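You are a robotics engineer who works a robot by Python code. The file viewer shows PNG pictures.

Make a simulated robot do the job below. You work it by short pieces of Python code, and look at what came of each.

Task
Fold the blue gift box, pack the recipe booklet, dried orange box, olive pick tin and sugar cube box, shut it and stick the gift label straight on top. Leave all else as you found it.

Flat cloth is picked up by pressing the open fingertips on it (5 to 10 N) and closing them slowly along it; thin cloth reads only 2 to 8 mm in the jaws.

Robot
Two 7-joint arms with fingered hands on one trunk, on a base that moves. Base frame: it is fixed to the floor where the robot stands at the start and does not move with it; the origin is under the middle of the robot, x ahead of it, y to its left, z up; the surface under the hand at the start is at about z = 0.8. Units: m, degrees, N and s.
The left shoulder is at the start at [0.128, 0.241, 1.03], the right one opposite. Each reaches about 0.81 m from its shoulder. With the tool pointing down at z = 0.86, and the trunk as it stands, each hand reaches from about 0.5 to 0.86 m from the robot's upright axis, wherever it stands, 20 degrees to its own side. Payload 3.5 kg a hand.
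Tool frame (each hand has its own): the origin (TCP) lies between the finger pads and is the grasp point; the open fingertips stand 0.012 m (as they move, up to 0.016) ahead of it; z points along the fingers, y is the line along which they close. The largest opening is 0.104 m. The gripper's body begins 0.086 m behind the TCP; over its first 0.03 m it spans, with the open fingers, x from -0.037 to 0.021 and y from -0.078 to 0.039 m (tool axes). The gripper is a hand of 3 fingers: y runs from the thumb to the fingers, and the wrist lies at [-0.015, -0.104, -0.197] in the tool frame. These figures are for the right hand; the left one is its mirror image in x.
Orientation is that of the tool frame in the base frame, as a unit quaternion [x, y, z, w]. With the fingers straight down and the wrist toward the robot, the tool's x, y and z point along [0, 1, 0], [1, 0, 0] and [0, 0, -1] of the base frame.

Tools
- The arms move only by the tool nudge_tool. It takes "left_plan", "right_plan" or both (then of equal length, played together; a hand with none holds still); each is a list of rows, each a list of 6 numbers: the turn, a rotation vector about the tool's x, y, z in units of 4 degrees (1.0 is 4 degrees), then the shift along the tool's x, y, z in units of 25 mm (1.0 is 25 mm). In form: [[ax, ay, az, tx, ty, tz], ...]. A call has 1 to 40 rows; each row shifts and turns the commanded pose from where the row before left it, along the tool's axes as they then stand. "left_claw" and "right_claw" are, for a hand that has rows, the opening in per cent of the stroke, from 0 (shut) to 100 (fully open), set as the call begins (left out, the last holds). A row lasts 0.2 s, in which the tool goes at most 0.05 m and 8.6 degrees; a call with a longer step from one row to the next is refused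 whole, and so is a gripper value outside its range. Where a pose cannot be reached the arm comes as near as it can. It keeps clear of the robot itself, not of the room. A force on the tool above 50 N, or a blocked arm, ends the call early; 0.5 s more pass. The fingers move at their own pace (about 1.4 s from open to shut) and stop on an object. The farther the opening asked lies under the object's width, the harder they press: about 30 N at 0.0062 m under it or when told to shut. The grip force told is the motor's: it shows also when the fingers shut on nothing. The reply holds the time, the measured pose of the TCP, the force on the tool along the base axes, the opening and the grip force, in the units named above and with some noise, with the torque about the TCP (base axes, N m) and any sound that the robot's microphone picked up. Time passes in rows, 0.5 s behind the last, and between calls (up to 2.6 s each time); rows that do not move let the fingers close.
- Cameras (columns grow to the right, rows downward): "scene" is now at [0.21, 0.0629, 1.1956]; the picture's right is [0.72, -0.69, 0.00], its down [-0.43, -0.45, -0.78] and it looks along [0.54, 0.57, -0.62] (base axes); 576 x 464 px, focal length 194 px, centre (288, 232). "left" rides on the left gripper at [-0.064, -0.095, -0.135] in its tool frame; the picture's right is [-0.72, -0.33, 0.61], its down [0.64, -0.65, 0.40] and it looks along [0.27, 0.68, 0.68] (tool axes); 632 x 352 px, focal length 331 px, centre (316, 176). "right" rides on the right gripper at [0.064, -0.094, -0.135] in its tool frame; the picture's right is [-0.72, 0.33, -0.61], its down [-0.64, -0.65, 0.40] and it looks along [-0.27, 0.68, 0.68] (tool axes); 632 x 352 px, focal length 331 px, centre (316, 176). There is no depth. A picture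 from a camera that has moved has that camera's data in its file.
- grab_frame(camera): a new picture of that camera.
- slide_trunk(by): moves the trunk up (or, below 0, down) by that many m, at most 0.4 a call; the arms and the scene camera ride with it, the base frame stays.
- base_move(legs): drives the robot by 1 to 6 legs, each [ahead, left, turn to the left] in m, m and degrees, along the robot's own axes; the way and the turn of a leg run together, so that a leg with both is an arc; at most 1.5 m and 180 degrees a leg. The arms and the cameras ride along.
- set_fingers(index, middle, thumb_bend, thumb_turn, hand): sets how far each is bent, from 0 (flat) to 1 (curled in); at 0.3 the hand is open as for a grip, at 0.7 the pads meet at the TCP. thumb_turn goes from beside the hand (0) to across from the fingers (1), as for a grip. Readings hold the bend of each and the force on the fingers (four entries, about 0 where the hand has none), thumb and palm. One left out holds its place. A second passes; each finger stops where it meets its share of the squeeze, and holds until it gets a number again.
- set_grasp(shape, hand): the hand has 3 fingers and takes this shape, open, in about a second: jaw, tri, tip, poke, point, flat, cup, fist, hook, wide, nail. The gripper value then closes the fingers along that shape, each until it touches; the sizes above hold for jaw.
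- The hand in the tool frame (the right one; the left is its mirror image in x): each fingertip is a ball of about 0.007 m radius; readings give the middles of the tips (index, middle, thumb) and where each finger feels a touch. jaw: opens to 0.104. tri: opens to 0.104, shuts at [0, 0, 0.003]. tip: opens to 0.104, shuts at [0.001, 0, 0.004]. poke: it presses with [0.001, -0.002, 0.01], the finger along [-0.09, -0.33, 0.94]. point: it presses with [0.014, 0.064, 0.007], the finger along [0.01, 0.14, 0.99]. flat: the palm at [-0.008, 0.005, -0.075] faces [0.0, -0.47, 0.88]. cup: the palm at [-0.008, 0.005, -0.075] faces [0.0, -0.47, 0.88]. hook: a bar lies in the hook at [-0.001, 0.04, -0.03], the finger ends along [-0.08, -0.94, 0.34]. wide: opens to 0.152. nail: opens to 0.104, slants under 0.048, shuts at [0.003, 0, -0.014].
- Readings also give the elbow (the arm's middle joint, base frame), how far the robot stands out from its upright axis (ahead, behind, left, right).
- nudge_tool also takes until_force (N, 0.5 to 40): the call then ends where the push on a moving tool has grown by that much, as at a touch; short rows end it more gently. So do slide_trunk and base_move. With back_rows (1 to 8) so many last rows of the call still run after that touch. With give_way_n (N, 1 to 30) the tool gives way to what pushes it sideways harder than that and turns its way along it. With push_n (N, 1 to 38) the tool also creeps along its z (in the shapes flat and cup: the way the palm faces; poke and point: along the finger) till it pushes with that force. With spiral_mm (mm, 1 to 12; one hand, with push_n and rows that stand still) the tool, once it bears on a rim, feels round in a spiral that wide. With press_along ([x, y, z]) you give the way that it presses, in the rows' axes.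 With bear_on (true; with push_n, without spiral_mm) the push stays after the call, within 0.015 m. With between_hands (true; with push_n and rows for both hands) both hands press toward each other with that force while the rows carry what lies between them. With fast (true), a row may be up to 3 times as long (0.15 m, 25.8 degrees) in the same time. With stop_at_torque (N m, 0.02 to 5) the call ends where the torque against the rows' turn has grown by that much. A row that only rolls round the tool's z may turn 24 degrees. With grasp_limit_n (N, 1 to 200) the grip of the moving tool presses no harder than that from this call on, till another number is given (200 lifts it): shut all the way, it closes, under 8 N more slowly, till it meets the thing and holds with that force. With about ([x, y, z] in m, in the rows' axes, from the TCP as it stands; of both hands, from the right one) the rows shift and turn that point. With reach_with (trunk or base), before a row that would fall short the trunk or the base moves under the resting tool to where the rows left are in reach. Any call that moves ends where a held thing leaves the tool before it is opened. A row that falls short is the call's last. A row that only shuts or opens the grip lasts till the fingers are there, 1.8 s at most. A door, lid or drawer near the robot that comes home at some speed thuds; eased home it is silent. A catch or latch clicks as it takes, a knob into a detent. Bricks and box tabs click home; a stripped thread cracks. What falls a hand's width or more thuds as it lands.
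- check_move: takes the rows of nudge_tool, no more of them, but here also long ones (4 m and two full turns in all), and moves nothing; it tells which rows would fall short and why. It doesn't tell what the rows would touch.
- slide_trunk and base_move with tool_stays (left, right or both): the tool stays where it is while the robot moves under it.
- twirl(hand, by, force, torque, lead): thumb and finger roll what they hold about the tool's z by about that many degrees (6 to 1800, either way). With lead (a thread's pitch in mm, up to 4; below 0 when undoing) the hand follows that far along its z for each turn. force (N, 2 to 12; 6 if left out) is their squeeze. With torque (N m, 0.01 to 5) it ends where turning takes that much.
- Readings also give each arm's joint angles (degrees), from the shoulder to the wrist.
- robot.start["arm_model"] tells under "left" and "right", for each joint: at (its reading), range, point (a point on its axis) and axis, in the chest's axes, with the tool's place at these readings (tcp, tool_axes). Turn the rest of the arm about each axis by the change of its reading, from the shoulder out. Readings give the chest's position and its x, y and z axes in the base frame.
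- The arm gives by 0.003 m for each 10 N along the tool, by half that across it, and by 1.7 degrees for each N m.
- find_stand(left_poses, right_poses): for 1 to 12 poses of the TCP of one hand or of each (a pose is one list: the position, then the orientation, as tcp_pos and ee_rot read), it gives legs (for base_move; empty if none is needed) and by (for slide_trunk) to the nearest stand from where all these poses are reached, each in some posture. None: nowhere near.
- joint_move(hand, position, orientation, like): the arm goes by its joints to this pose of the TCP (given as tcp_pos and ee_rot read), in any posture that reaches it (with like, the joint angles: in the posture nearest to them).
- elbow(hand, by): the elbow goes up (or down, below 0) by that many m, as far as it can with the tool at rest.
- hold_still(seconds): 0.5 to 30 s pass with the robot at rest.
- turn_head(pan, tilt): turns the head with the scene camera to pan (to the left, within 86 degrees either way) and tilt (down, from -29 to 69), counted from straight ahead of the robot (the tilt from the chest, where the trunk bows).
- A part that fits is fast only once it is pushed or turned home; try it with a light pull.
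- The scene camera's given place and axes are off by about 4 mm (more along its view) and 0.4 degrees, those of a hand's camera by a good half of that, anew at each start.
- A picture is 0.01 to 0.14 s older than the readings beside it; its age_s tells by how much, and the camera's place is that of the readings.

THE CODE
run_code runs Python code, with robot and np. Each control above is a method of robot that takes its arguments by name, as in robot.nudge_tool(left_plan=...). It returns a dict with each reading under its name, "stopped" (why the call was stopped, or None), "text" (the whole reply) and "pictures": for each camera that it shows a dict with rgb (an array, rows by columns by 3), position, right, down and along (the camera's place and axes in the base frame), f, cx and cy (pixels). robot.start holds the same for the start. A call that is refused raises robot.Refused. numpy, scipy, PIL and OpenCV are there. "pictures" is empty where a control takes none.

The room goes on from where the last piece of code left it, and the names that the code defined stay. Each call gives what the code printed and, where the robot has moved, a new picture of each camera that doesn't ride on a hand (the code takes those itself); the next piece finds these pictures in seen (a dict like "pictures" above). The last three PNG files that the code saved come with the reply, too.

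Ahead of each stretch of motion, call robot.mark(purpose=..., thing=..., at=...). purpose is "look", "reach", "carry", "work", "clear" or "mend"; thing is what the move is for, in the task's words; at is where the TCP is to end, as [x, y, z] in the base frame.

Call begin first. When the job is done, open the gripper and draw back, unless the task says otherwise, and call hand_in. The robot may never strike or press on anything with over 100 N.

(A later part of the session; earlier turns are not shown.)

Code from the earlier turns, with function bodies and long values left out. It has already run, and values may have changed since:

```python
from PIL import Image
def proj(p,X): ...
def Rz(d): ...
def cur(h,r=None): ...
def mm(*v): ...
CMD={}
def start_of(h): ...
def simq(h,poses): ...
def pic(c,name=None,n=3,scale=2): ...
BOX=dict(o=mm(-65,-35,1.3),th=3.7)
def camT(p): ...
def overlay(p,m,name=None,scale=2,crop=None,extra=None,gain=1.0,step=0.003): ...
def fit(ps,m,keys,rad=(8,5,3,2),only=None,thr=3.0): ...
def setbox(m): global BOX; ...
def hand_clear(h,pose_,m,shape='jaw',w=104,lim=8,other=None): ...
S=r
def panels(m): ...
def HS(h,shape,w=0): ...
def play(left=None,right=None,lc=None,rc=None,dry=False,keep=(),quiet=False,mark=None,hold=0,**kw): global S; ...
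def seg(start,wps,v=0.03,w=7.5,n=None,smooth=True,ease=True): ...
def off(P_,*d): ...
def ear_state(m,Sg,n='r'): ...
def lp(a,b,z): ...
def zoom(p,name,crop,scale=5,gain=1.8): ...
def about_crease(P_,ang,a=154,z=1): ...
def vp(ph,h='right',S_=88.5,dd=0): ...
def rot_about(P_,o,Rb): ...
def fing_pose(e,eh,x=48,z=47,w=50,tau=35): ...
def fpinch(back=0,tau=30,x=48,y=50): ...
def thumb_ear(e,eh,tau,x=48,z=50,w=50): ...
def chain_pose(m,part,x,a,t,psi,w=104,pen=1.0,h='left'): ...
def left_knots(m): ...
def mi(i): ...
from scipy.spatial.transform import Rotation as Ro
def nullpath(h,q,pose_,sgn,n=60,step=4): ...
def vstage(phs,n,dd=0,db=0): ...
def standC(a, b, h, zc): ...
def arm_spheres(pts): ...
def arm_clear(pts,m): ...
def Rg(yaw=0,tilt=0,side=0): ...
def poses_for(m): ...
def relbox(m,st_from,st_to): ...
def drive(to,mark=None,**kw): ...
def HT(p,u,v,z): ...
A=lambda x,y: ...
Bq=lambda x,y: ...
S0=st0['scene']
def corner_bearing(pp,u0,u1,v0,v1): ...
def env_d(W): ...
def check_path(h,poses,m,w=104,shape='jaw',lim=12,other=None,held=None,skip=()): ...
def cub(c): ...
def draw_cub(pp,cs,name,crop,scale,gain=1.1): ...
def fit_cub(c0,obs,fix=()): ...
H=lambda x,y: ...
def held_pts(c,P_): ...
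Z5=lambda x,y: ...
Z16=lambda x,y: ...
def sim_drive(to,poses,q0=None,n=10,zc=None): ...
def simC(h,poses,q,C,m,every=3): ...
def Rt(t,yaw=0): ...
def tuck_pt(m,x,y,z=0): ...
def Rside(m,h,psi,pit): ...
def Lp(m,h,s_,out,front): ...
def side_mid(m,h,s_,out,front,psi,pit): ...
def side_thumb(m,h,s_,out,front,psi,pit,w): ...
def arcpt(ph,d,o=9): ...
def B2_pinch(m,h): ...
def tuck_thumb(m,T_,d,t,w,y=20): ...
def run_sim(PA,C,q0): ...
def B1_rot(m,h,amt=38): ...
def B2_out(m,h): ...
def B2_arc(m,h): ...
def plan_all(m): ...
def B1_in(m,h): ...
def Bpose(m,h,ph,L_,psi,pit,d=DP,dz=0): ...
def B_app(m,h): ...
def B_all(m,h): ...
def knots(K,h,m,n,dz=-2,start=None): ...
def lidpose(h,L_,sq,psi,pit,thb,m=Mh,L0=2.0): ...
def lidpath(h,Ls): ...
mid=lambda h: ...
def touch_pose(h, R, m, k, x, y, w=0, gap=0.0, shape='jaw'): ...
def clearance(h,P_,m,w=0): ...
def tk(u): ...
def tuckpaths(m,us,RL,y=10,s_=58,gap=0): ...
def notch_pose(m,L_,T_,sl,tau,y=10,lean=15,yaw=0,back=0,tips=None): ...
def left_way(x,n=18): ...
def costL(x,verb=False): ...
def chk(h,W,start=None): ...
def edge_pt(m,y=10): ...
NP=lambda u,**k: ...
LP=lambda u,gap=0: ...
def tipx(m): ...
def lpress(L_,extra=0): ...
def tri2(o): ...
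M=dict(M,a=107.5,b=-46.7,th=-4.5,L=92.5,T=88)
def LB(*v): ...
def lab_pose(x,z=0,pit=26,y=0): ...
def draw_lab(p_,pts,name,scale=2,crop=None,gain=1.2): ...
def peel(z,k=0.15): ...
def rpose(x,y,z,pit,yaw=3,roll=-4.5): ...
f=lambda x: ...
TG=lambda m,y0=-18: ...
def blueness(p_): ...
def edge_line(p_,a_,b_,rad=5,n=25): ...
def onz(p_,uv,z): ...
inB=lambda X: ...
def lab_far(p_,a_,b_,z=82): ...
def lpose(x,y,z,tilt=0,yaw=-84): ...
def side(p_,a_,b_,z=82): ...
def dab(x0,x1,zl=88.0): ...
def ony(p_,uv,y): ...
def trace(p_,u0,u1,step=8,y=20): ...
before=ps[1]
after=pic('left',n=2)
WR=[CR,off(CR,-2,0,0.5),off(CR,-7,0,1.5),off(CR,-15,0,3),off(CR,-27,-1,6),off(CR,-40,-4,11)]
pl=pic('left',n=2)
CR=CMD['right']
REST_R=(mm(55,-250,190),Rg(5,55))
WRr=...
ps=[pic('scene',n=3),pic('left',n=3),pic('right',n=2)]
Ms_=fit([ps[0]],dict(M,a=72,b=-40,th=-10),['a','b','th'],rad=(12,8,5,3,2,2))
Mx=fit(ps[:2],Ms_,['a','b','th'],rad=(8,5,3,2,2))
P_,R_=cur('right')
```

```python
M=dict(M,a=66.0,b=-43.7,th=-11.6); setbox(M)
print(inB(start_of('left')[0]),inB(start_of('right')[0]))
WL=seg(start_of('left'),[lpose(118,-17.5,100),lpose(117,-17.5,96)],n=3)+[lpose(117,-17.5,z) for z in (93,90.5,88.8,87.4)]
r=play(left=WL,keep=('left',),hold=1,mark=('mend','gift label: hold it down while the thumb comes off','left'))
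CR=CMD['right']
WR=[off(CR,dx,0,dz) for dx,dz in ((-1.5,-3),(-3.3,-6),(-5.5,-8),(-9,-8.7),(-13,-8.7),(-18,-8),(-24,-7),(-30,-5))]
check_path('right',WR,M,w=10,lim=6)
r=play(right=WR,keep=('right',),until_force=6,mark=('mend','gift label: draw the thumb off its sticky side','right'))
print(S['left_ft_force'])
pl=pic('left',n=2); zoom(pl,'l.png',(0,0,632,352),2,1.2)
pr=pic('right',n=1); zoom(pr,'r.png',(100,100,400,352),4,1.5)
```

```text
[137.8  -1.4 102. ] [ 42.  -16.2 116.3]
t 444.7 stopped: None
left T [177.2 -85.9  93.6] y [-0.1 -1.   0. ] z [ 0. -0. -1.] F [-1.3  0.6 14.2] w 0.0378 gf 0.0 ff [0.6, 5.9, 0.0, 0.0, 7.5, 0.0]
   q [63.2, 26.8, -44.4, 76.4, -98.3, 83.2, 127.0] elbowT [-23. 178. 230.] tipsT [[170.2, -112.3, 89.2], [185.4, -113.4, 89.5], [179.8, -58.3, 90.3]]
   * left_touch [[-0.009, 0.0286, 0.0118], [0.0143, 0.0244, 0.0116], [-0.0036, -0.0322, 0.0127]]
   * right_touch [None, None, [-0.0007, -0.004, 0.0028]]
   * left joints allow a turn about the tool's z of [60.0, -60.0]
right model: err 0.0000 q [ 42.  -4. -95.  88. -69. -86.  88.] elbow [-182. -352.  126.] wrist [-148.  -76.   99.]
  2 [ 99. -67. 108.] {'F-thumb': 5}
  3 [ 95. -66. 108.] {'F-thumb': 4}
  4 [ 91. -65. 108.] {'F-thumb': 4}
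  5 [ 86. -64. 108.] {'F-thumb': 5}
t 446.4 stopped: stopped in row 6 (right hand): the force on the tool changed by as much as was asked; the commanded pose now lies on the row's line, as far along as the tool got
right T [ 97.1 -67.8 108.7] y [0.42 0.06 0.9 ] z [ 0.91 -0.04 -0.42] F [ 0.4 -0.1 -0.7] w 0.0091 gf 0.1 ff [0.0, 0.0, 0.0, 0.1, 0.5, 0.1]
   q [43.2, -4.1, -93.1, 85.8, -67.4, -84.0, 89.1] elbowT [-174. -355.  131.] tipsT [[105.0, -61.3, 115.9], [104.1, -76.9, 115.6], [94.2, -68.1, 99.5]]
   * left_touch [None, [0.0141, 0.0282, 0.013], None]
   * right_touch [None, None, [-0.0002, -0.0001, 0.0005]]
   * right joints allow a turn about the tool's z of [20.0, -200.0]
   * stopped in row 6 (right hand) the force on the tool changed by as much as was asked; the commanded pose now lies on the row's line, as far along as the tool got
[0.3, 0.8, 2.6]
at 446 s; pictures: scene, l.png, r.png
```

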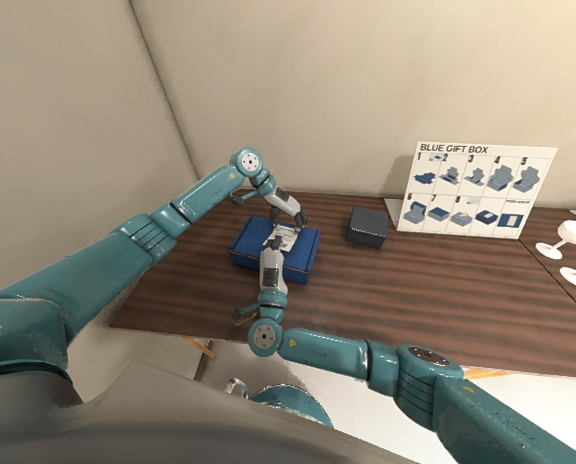

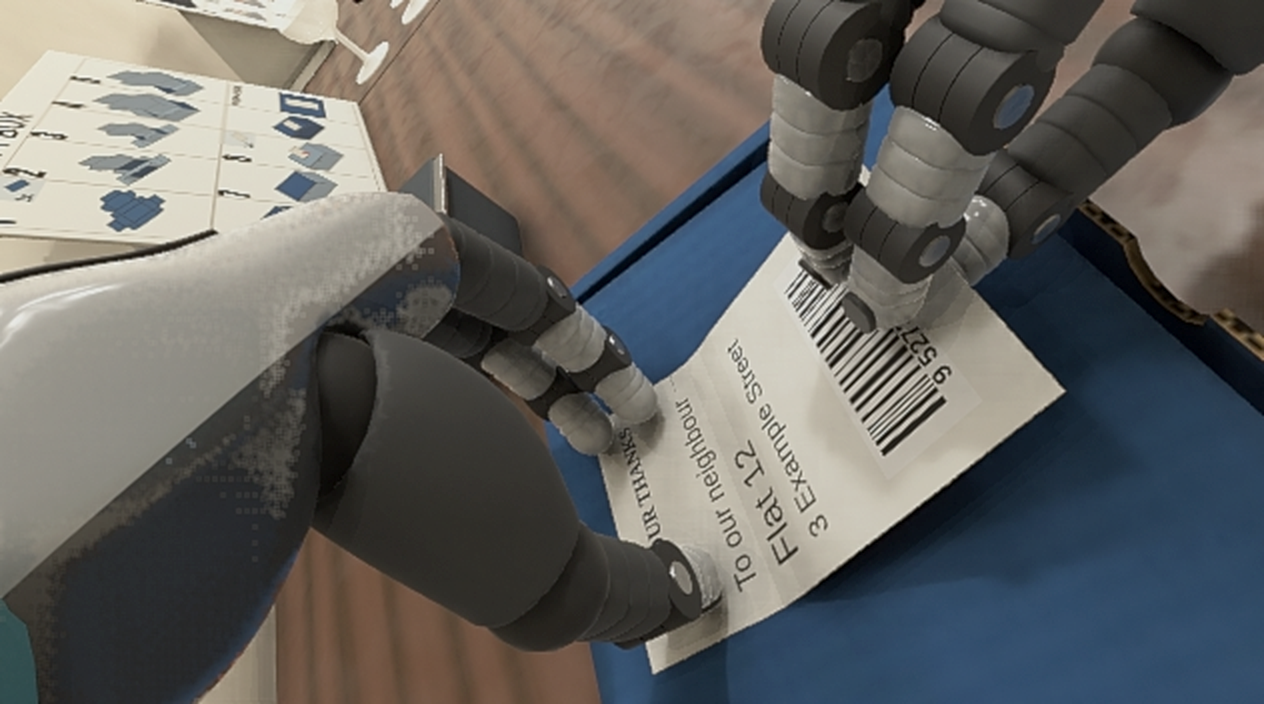

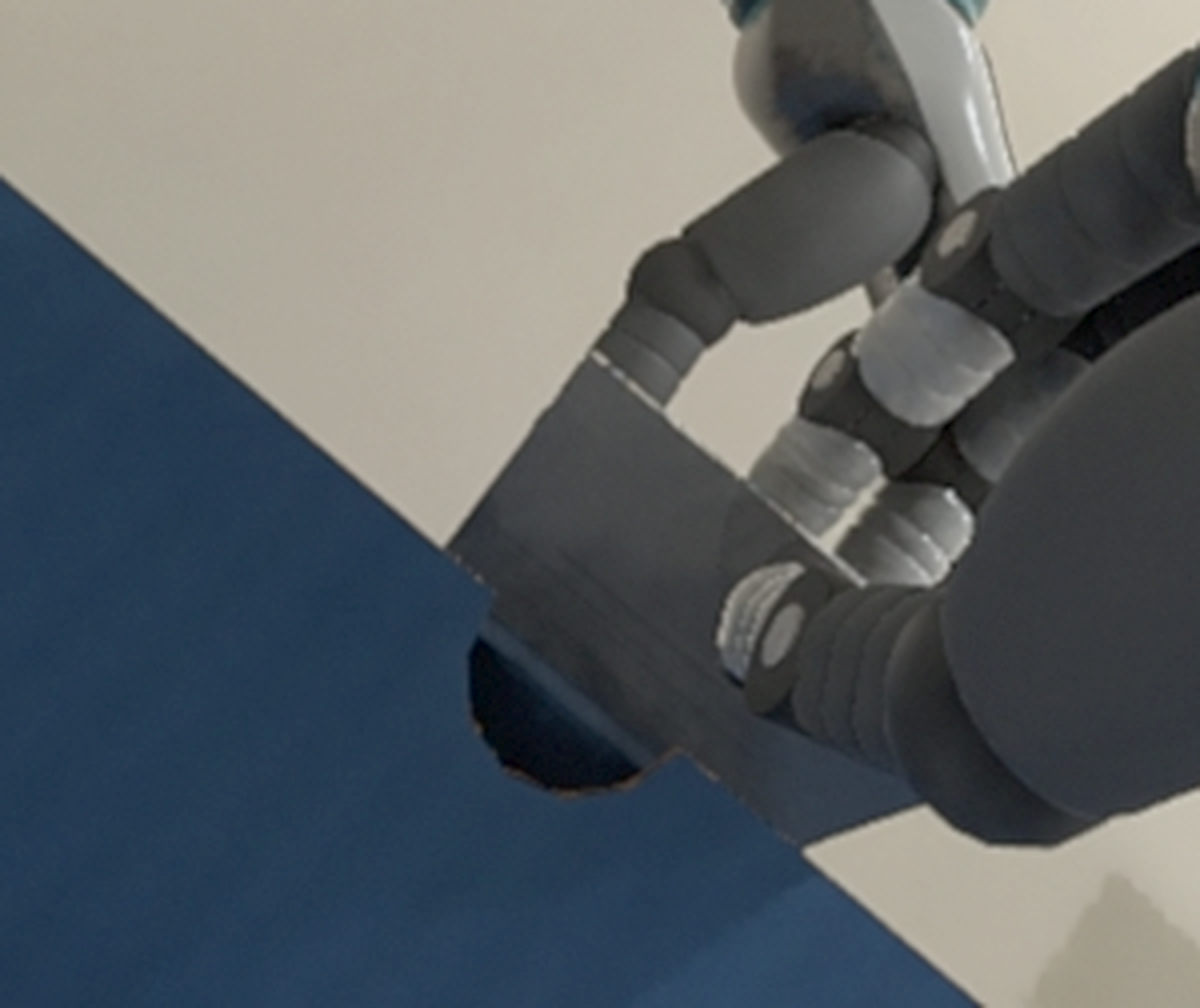

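```python
CR=start_of('right'); thumb0=cur('right')[0]+cur('right')[1]@np.array(S['right_fingertips'][2]); print(inB(thumb0), inB(cur('left')[0]), inB(start_of('left')[0]))
def thpose(w,dp,d=(0,0,0)):
    ax=Rz(BOX['th'])@np.array([0,1.,0]); R=Ro.from_rotvec(np.radians(dp)*ax).as_matrix()@CR[1]
    return thumb0+Rz(BOX['th'])@mm(*d)-R@mm(0,-(w/2+7),2.5),R
LPZ=(cur('left')[0],cur('left')[1])
for w,dp in ((73,0),(73,8),(73,14),(60,14),(60,20),(90,0),(90,6),(104,0)):
    P_=thpose(w,dp,(0,0,1)); N,X,r_=HS('right','jaw',w); N2,X2,r2=HS('left','jaw',38); W=P_[0]+X@P_[1].T; W2=LPZ[0]+X2@LPZ[1].T
    D=np.linalg.norm(W[:,None]-W2[None],axis=2)-r_[:,None]-r2[None]; i,j=np.unravel_index(D.argmin(),D.shape)
    print(w,dp,round(D.min()*1000),N[i],N2[j],hand_clear('right',P_,M,'jaw',w,lim=12))
```

```text
[ 32.5 -18.3  99.5] [117.7 -18.4  95. ] [117.  -17.5  87.4]
73 0 22 middletip palm {}
73 8 14 middletip palm {}
73 14 9 middletip palm {}
60 14 18 indextip thumb {}
60 20 13 indextip thumb {}
90 0 13 middletip palm {}
90 6 4 middletip palm {}
104 0 10 indextip palm {}
at 446 s; pictures: none, as the robot has not moved
```

```python
CMD.pop('left',None); CL=cur('left')
P1=thpose(88,0,(0,0,0.5)); fr=np.cumsum([11,10,8,6,3,1.5]); fr/=fr[-1]
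WR=[(CR[0]+(P1[0]-CR[0])*f_,CR[1]) for f_ in fr]
WL=[off(CL,0,0,-d) for d in (2,3.5,4.2,4.2,4.2,4.2)]
r=play(left=WL,right=WR,rc=85,keep=('left','right'),hold=1,mark=('mend','gift label: draw the thumb off its sticky side','right'))
print(S['right_fingertips'],inB(cur('right')[0]+cur('right')[1]@np.array(S['right_fingertips'][2])))
pl=pic('left',n=2); zoom(pl,'l.png',(0,0,632,352),2,1.2)
pr=pic('right',n=1); zoom(pr,'r.png',(100,100,400,352),4,1.5)
```

```text
t 448.4 stopped: None
left T [177.9 -85.8  92.4] y [-0.1  -0.99  0.01] z [ 0.   -0.01 -1.  ] F [-1.4 -1.8  9.1] w 0.0413 gf 0.1 ff [1.6, 4.3, 0.1, 0.0, 2.2, 0.0]
   q [62.9, 26.8, -44.3, 76.7, -98.1, 82.8, 126.8] elbowT [-22. 179. 230.] tipsT [[169.0, -112.0, 88.3], [186.4, -113.3, 89.5], [180.1, -58.5, 90.1]]
right T [112.4 -65.8 146.3] y [0.42 0.06 0.9 ] z [ 0.91 -0.04 -0.42] F [-0.2  0.2 -0.3] w 0.0904 gf 0.0 ff [0.1, 0.0, 0.1, 0.1, 0.1, 0.1]
   q [45.9, -4.7, -89.3, 89.4, -64.2, -82.4, 83.7] elbowT [-157. -355.  142.] tipsT [[137.9, -57.8, 189.9], [137.6, -74.0, 191.9], [88.4, -68.8, 91.9]]
   * left_touch [[-0.0105, 0.0281, 0.011], [0.0128, 0.0245, 0.0108], [-0.0026, -0.0307, 0.0113]]
   * left joints allow a turn about the tool's z of [60.0, -60.0]
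   * right joints allow a turn about the tool's z of [20.0, -200.0]
[[0.0052, 0.0507, 0.0045], [-0.0111, 0.0514, 0.004], [0.0006, -0.0595, 0.0012]] [ 27.  -20.1  91.9]
at 449 s; pictures: scene, l.png, r.png
```

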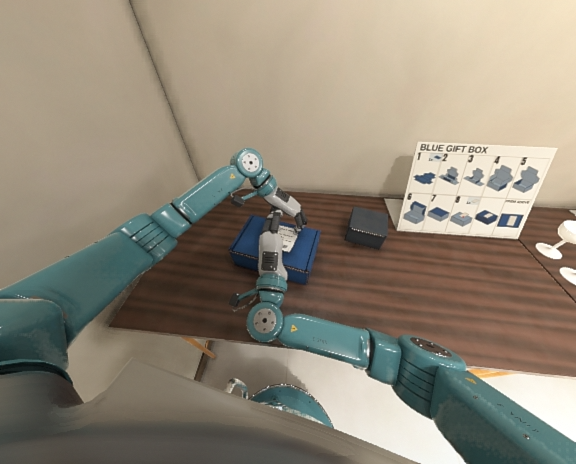

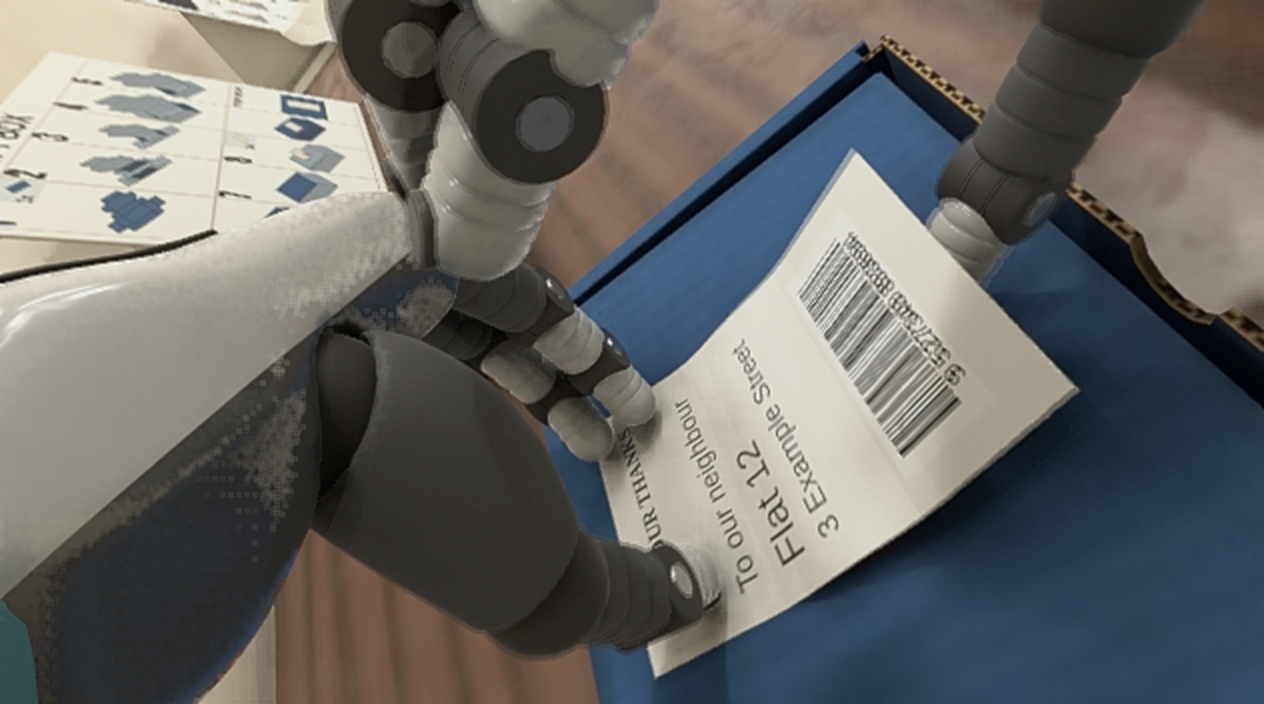

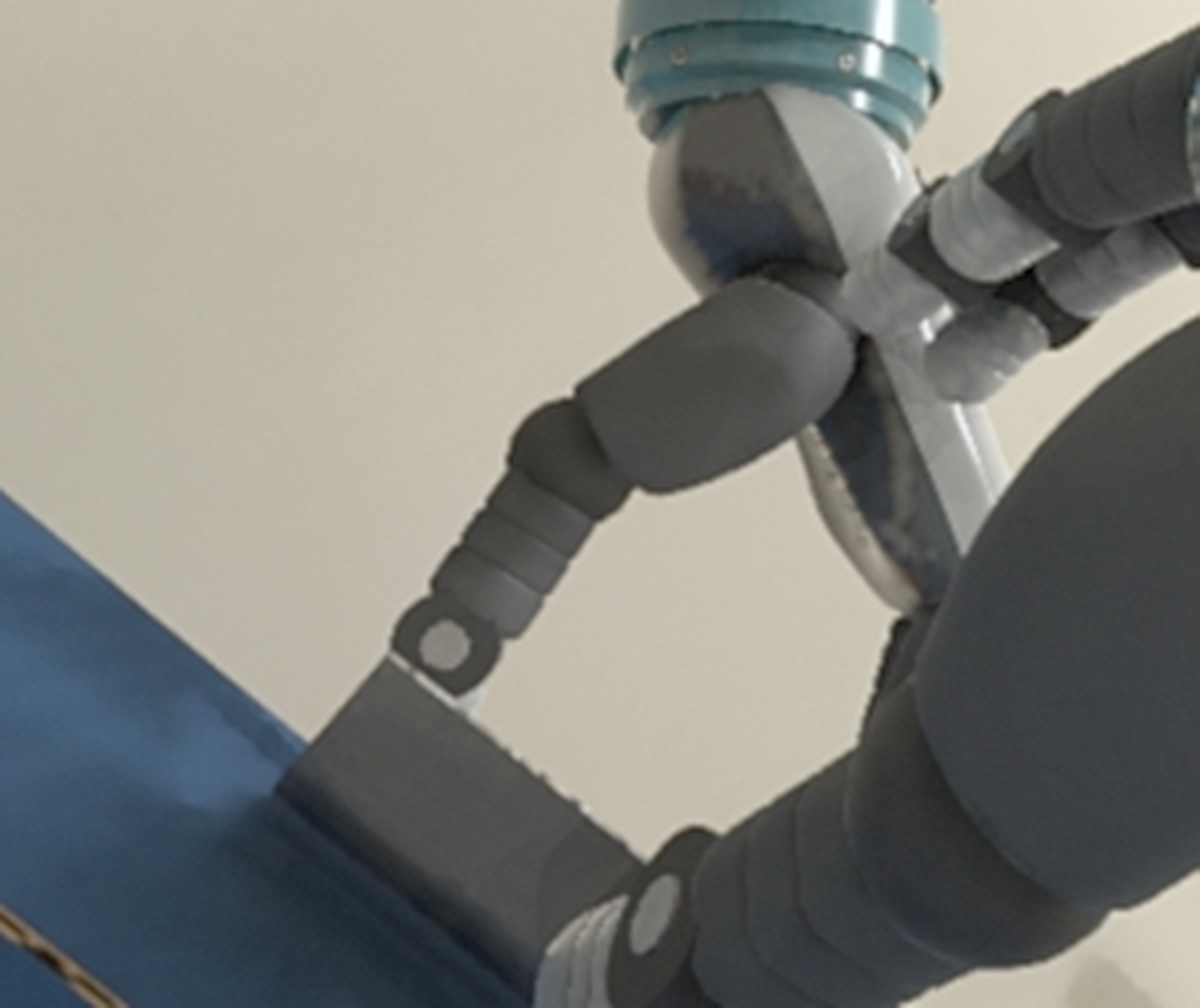

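```python
CR=CMD['right']
WR=[off(CR,dx,dy,dz) for dx,dy,dz in ((-3,0,0.8),(-7,0,2.5),(-12,0,5),(-17,-1,7.5),(-22,-2,10),(-27,-3.5,12.5))]
r=play(right=WR,keep=('right',),until_force=5,mark=('clear','gift label','right'))
print(S['left_ft_force'])
pl=pic('left',n=1); zoom(pl,'l.png',(0,0,632,352),2,1.2); print(trace(pl,335,540,16,y=21.5))
CR=start_of('right'); REST_R=(mm(85,-275,185),Rg(0,58))
WRr=seg(CR,[(mm(80,-150,175),Ro.from_rotvec(0.45*Ro.from_matrix(REST_R[1]@CR[1].T).as_rotvec()).as_matrix()@CR[1]),REST_R],v=0.028)
print(len(WRr),chk('right',WRr)); check_path('right',WRr,M,w=104,lim=15,other=('left',cur('left'),'jaw',38))
```

```text
t 450.9 stopped: None
right T [ 85.7 -64.2 159. ] y [0.42 0.06 0.9 ] z [ 0.91 -0.04 -0.42] F [ 0.2 -0.   0.2] w 0.0893 gf 0.1 ff [0.0, 0.0, 0.0, 0.0, 0.0, 0.0]
   q [45.1, -4.4, -91.0, 95.3, -64.7, -86.2, 79.3] elbowT [-164. -355.  137.] tipsT [[111.4, -56.2, 202.6], [111.0, -72.4, 204.6], [66.8, -66.8, 110.5]]
   * left_touch [None, [0.0133, 0.0246, 0.0129], [-0.0035, -0.0304, 0.0121]]
   * right joints allow a turn about the tool's z of [20.0, -200.0]
[-1.8, 1.6, 7.7]
[[133.2, 83.6], [123.6, 83.2], [114.3, 83.0], [105.4, 82.8], [96.5, 83.1], [87.9, 83.5], [79.5, 84.2], [71.7, 84.4], [64.3, 84.5], [57.2, 84.2], [50.3, 84.5], [43.7, 84.0], [37.3, 83.6]]
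9 every row is in reach
right model: err 0.0000 q [ 48.  37. -81. 132. -49. -79.  82.] elbow [-206. -561.  180.] wrist [-138. -290.  201.]
at 451 s; pictures: scene, l.png
```

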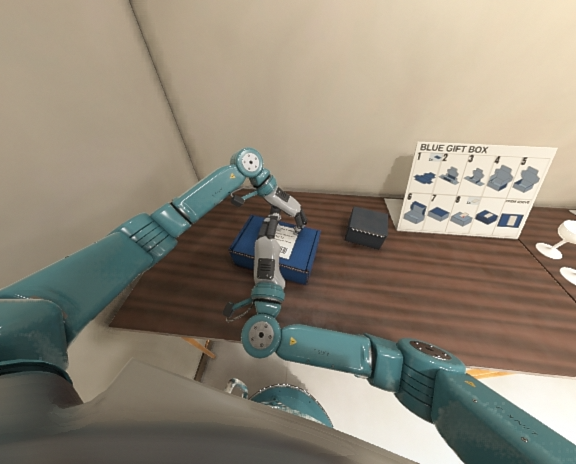

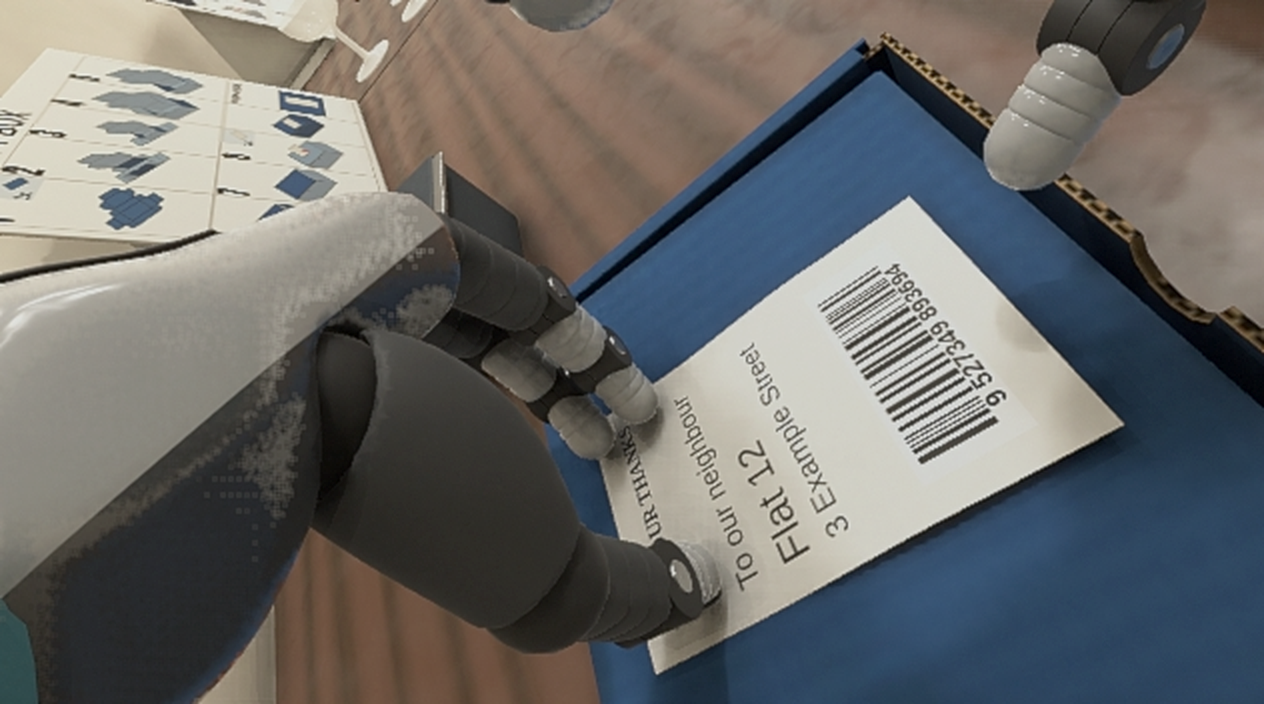

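```python
def dab(x0,x1,zl=87.8,y=-17.5):
    dz=-0.021*(128-x1); dz0=-0.021*(128-x0)
    return [lpose(x0,y,92.5+dz0),lpose(x0-0.12*(x0-x1),y,98+dz0),lpose((x0+x1)/2,y,100.5+dz),lpose(x1+0.1*(x0-x1),y,98+dz),lpose(x1,y,93.5+dz),lpose(x1,y,90.2+dz),lpose(x1,y,zl+dz),lpose(x1,y,zl+dz),lpose(x1,y,zl+dz)]
WL=dab(117,92)+dab(92,71)+dab(71,51)+dab(51,33)
CR=start_of('right'); WRr=seg(CR,[(mm(80,-150,175),Ro.from_rotvec(0.45*Ro.from_matrix(REST_R[1]@CR[1].T).as_rotvec()).as_matrix()@CR[1]),REST_R],n=10)
play(left=WL,right=WRr,dry=True)
check_path('left',WL,M,w=38,lim=12,skip=('L',),other=lambda i:('right',WRr[min(i,9)],'jaw',104))
print([np.round(q).astype(int).tolist() for q,_ in simq('left',WL)][8::9], inB(start_of('left')[0]))
```

```text
left model: err 0.0000 q [ 52.  37. -42. 102. -99.  81. 139.] elbow [-62. 233. 207.] wrist [120.  35. 283.]
right model: err 0.0000 q [ 48.  37. -81. 132. -49. -79.  82.] elbow [-206. -561.  180.] wrist [-138. -290.  201.]
CHECK 36 rows: every row is in reach
left fingertips at the last pose, as now bent (base frame): [[0.396, 0.426, 0.88], [0.414, 0.426, 0.88], [0.405, 0.48, 0.882]]
right fingertips at the last pose, as now bent (base frame): [[0.438, 0.253, 1.024], [0.439, 0.236, 1.024], [0.383, 0.244, 0.937]]
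left model: err 0.0000 q [ 52.  37. -42. 102. -99.  81. 139.] elbow [-62. 233. 207.] wrist [120.  35. 283.]
left model: err 0.0000 q [ 52.  37. -42. 102. -99.  81. 139.] elbow [-62. 233. 207.] wrist [120.  35. 283.]
[[59, 30, -44, 85, -98, 83, 131], [57, 33, -43, 92, -99, 82, 134], [54, 35, -43, 97, -99, 82, 137], [52, 37, -42, 102, -99, 81, 139]] [117.7 -18.4  90.8]
at 451 s; pictures: scene
```

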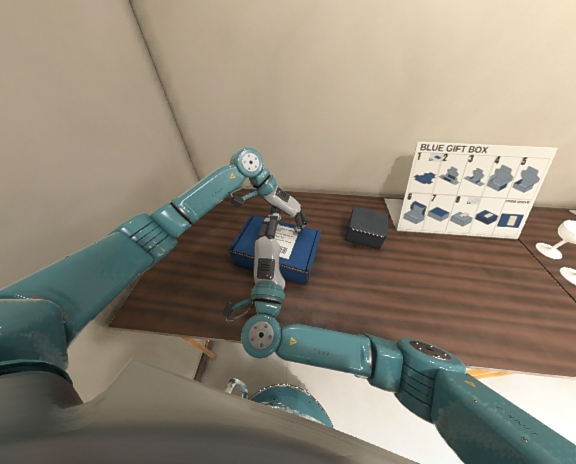

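```python
WL=dab(117,92,88.6)+dab(92,71,88.6)+dab(71,51,88.6)+dab(51,33,88.6)
r=play(left=WL,right=WRr,rc=100,grasp_limit_n=200,keep=('left','right'),mark=('work','gift label: press it onto the lid','left'))
ps=[pic('scene',n=2),pic('left',n=2)]
zoom(ps[1],'l.png',(0,0,632,352),2,1.2); zoom(ps[0],'s.png',(215,185,335,295),8,1.2)
```

```text
t 458.6 stopped: None
left T [ 95.3 -68.1  90.5] y [-0.09 -1.    0.  ] z [ 0. -0. -1.] F [-0.2 -0.6 10.4] w 0.0407 gf 0.1 ff [0.9, 5.9, 0.1, 0.0, 4.1, 0.0]
   q [52.6, 37.5, -43.1, 102.1, -98.5, 80.5, 139.5] elbowT [-60. 235. 212.] tipsT [[85.9, -94.7, 86.8], [104.9, -94.9, 88.0], [96.1, -39.8, 86.4]]
right T [  84.8 -274.5  183.2] y [0.52 0.   0.85] z [ 0.85 -0.   -0.52] F [ 0.2 -0.1  0.9] w 0.1018 gf 0.1 ff [0.0, 0.0, 0.0, 0.0, 0.1, 0.0]
   q [47.1, 36.8, -80.8, 131.7, -49.5, -78.5, 82.4] elbowT [-211. -558.  179.] tipsT [[118.4, -268.1, 231.4], [119.0, -284.7, 231.4], [56.2, -274.6, 132.2]]
   * left_mean force [-0.14, -0.22, 11.2]
   * left_touch [[-0.0108, 0.0277, 0.0115], [0.0151, 0.0239, 0.0108], [-0.0043, -0.0309, 0.0124]]
   * right_mean force [-0.24, -0.04, 0.01]
   * left joints allow a turn about the tool's z of [330.0, -50.0]
   * right joints allow a turn about the tool's z of [100.0, -140.0]
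at 459 s; pictures: scene, l.png, s.png
```

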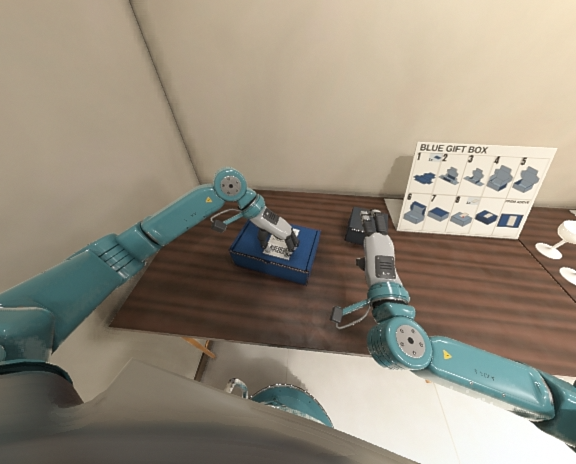

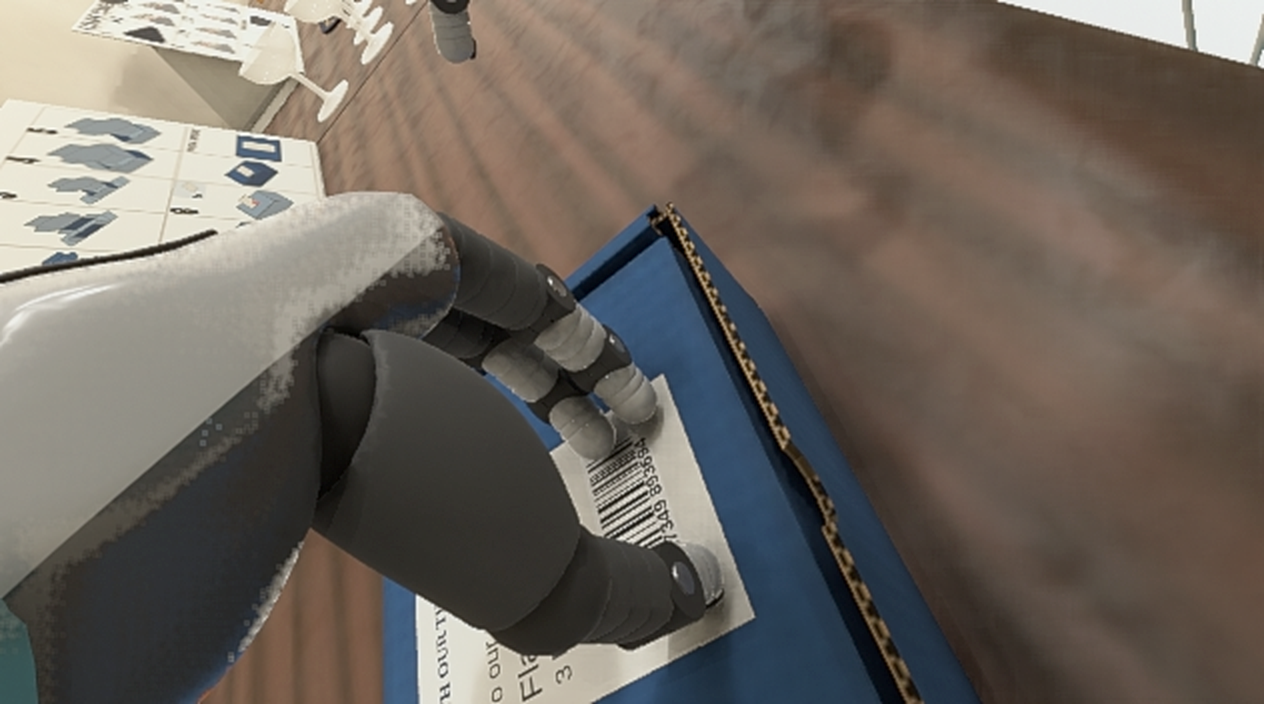

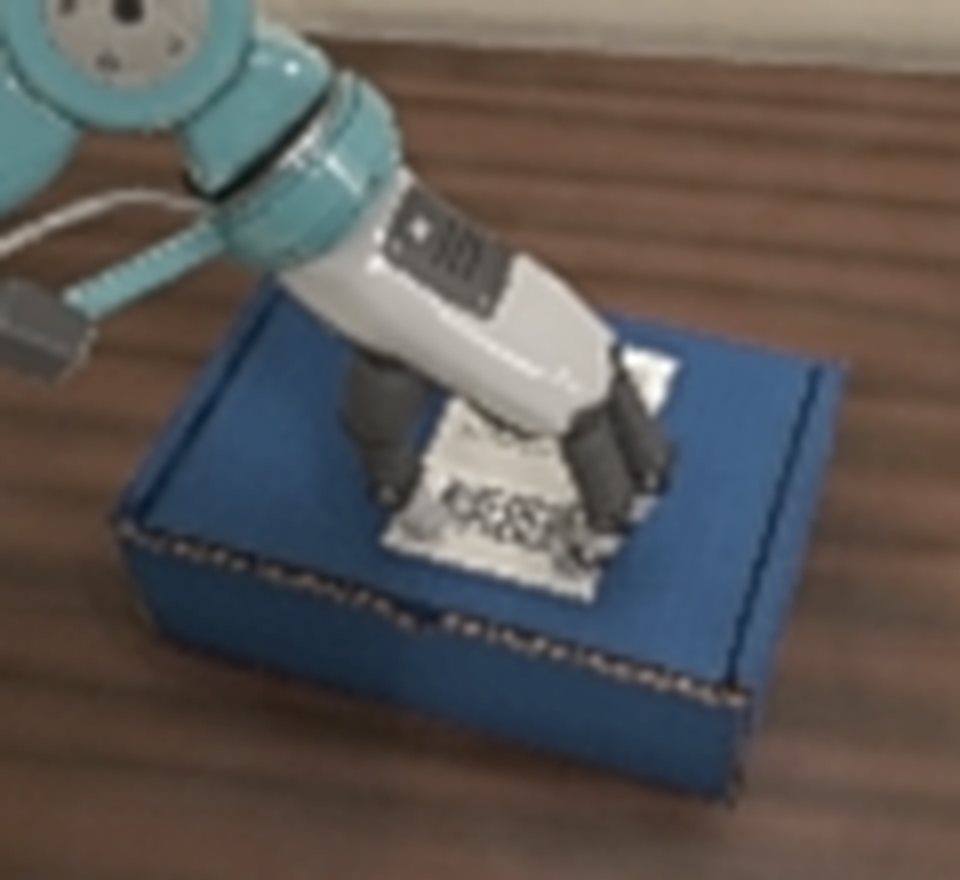

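```python
CL=CMD['left']
for end in [(mm(200,10,200),Rg(-80,12,0)),(mm(190,30,205),Rg(-72,12,0)),(mm(170,40,200),Rg(-60,15,0)),(mm(215,-10,195),Rg(-85,12,0))]:
    WL=[off(CL,0,0,3),off(CL,0,0,8)]+seg(off(CL,0,0,8),[off(CL,8,6,32),end],v=0.025)
    qs=simq('left',WL); print(len(WL),chk('left',WL),min(int((0.345-arm_spheres(pts)[0][:,1]-arm_spheres(pts)[1]).min()*1000) for q,pts in qs))
    cpos=end[0]+end[1]@mm(-64,-95,-135); cam=dict(position=cpos,right=end[1]@[-0.72,-0.33,0.61],down=end[1]@[0.64,-0.65,0.40],along=end[1]@[0.27,0.68,0.68],f=331,cx=316,cy=176)
    print(np.round(proj(cam,np.array(TG(M)))).tolist())
```

```text
left model: err 0.0000 q [ 62.  42. -30.  85. -87.  83. 136.] elbow [-45. 256. 259.] wrist [190. 154. 371.]
11 every row is in reach 29
[[401.0, 245.0], [395.0, 177.0], [525.0, 121.0], [563.0, 196.0]]
left model: err 0.0000 q [ 57.  48. -26.  93. -89.  79. 145.] elbow [-67. 282. 256.] wrist [160. 171. 376.]
11 every row is in reach 3
[[400.0, 227.0], [403.0, 161.0], [534.0, 117.0], [555.0, 196.0]]
left model: err 0.0000 q [ 44.  54. -19. 107. -95.  69. 159.] elbow [-108.  311.  243.] wrist [107. 179. 364.]
11 every row is in reach -26
[[400.0, 218.0], [418.0, 152.0], [558.0, 125.0], [553.0, 213.0]]
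left model: err 0.0000 q [ 66.  37. -33.  76. -86.  85. 129.] elbow [-25. 229. 265.] wrist [218. 134. 366.]
11 every row is in reach 45
[[417.0, 256.0], [401.0, 184.0], [536.0, 118.0], [592.0, 192.0]]
at 459 s; pictures: scene
```

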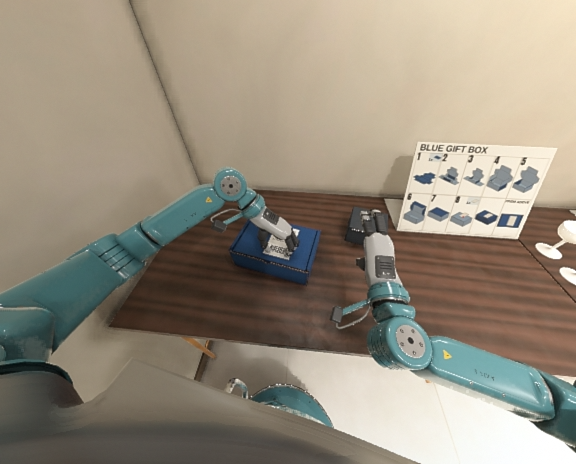

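```python
end=(mm(215,-10,198),Rg(-85,12,0))
r=play(left=[off(CL,0,0,3),off(CL,0,0,8),off(CL,2,1,17)],keep=('left',),quiet=True,mark=('clear','gift label','left'))
r=play(left=seg(CMD['left'],[off(CL,20,14,48),end],v=0.025),lc=100,grasp_limit_n=200,keep=('left',),mark=('clear','gift label','left'))
ps=[pic('scene',n=4),pic('left',n=4),pic('right',n=2)]
zoom(ps[1],'l.png',(316,40,632,352),4,1.2); zoom(ps[0],'s.png',(215,185,335,295),8,1.2); zoom(ps[2],'r.png',(0,0,632,352),2,1.2)
```

```text
t 461.8 stopped: None
left T [214.9 -10.9 197.4] y [ 0.09 -0.98  0.2 ] z [ 0.02 -0.2  -0.98] F [-0.4  0.6 -0.2] w 0.0994 gf 0.0 ff [0.0, 0.0, 0.1, 0.0, 0.0, 0.0]
   q [67.2, 36.8, -33.3, 75.7, -86.6, 85.5, 129.4] elbowT [-26. 231. 266.] tipsT [[214.0, -69.1, 206.3], [231.0, -68.8, 205.7], [209.7, 47.2, 183.7]]
   * left joints allow a turn about the tool's z of [60.0, -30.0]
at 462 s; pictures: scene, l.png, s.png, r.png
```

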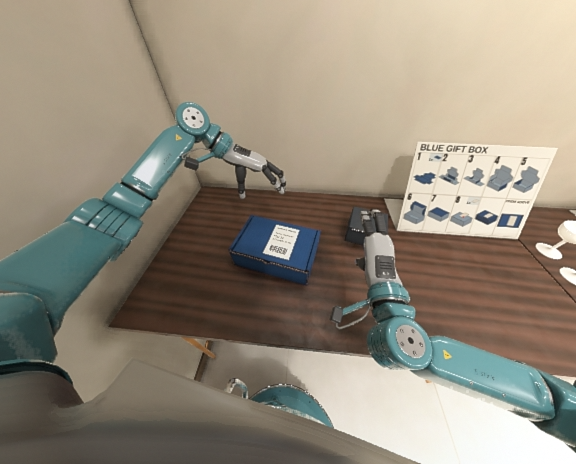

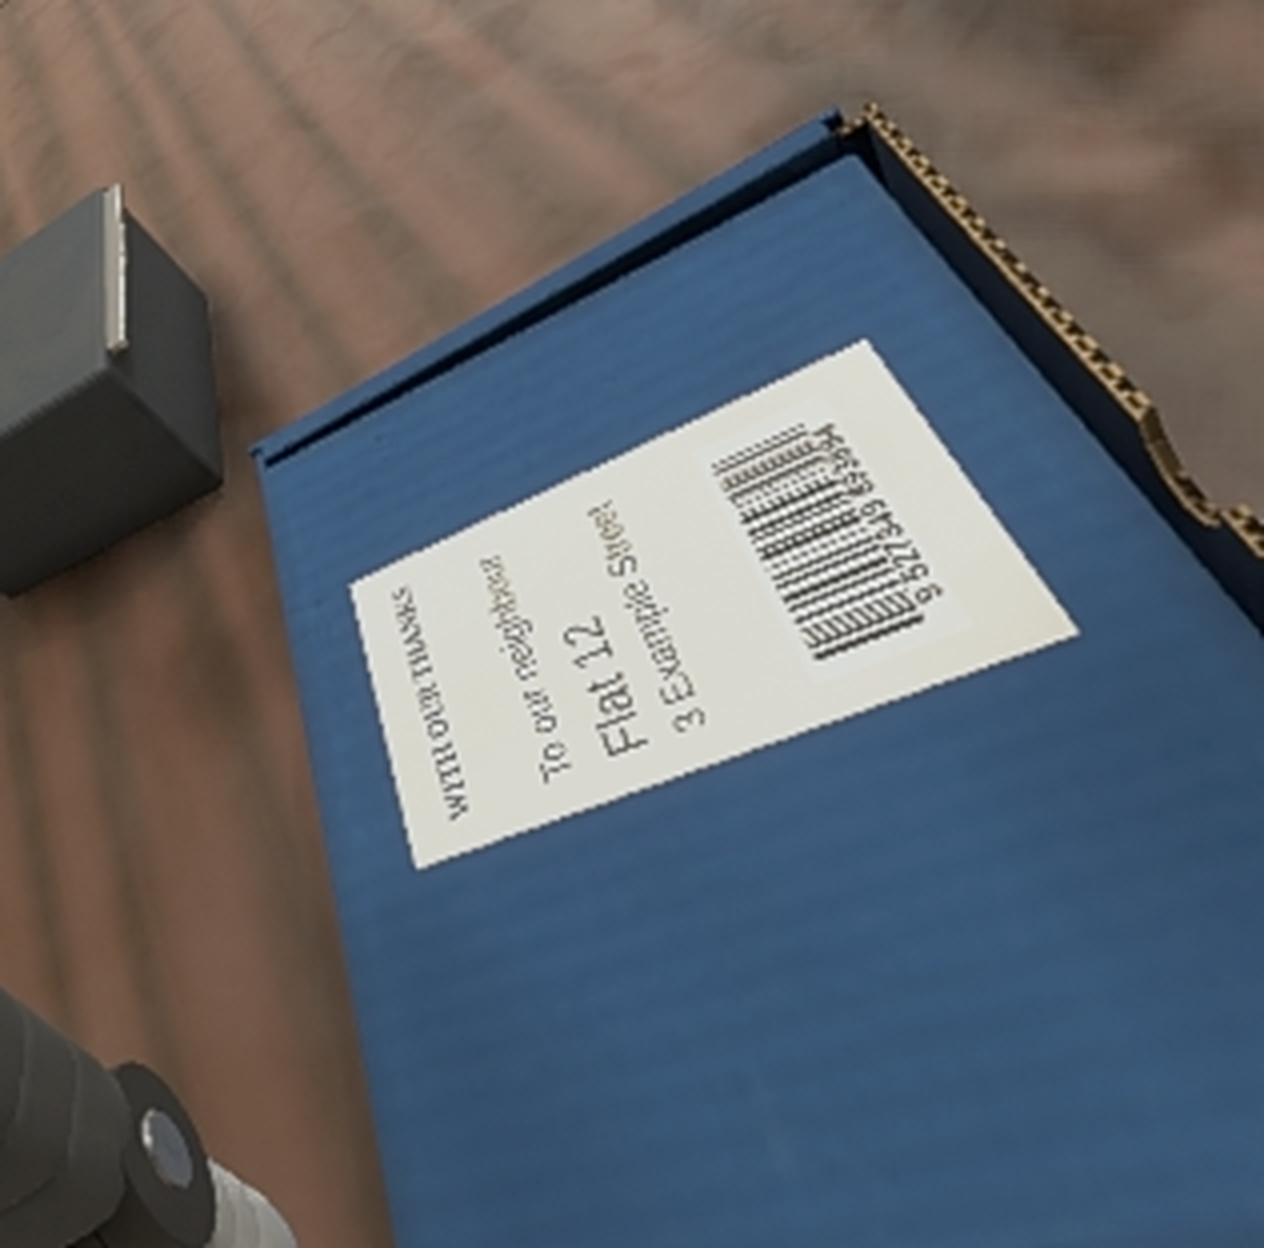

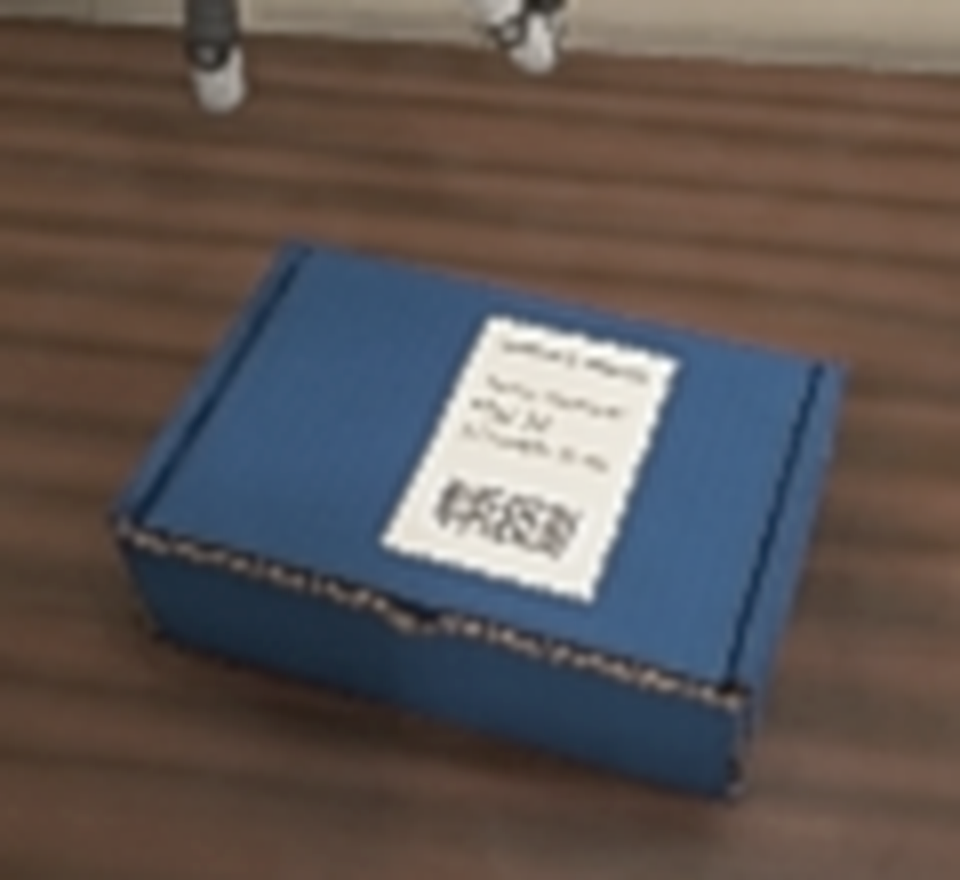

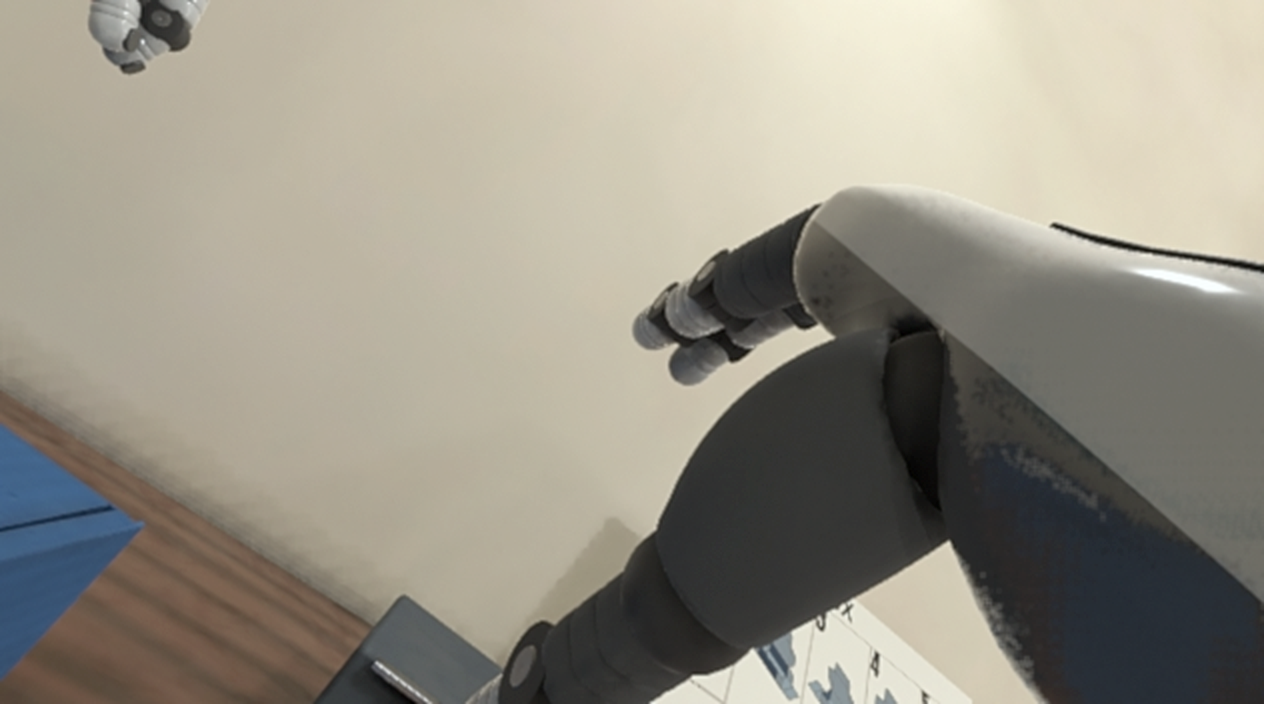

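```python
pl=ps[1]; px=lambda x,y:(316+x/4,40+y/4)
def onlid(uv):
    c=camT(pl); d=c['along']+c['right']*(uv[0]-c['cx'])/c['f']+c['down']*(uv[1]-c['cy'])/c['f']; Mi=np.linalg.inv(panels(dict(M,L=93))[1]['L']); o=(Mi@np.r_[c['position']*1000,1])[:3]; d=Mi[:3,:3]@d
    return (o+d*(-1.3-o[2])/d[2])[:2]
for k,(a_,b_) in {'label far':((350,585),(417,870)),'label near':((865,338),(1080,632)),'label left':((417,870),(1080,632)),'label right':((350,585),(865,338)),'lid hinge':((263,490),(395,1240)),'lid front':((860,160),(1262,632)),'lid right':((275,466),(850,155))}.items():
    A_,B_,e=edge_line(pl,px(*a_),px(*b_),rad=2.5); A_,B_=onlid(A_),onlid(B_); d=B_-A_
    print(k,np.round(A_,1),np.round(B_,1),'angle',round((np.degrees(np.arctan2(d[1],d[0]))+45)%90-45,2),'straightness px',round(e,2))
print([k for k in robot.start['pictures']])
s0=robot.start['pictures']['scene']
Image.fromarray(np.hstack([np.asarray(S0['rgb']).astype(np.uint8),np.asarray(ps[0]['rgb']).astype(np.uint8)])).resize((1728,696),Image.LANCZOS).save('cmp.png')
print('peel plate left end now',HT(pl,*px(122,348),74.5))
```

```text
label far [ 15.4 -54.8] [15.8 21.9] angle -0.26 straightness px 0.21
label near [130.3 -55.6] [131.  21.] angle -0.51 straightness px 0.07
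label left [16.  21.9] [131.   21.1] angle -0.37 straightness px 0.21
label right [ 15.3 -55. ] [130.3 -55.3] angle -0.15 straightness px 0.1
lid hinge [ -3.1 -99.8] [-2.  86.6] angle -0.34 straightness px 0.11
lid front [ 148.6 -103.4] [149.2  30.9] angle -0.28 straightness px 0.06
lid right [   1.8 -106.6] [ 147.9 -106.5] angle 0.02 straightness px 0.11
['scene', 'right', 'left']
peel plate left end now [ 225.9 -291.3   74.5]
at 462 s; pictures: cmp.png
```

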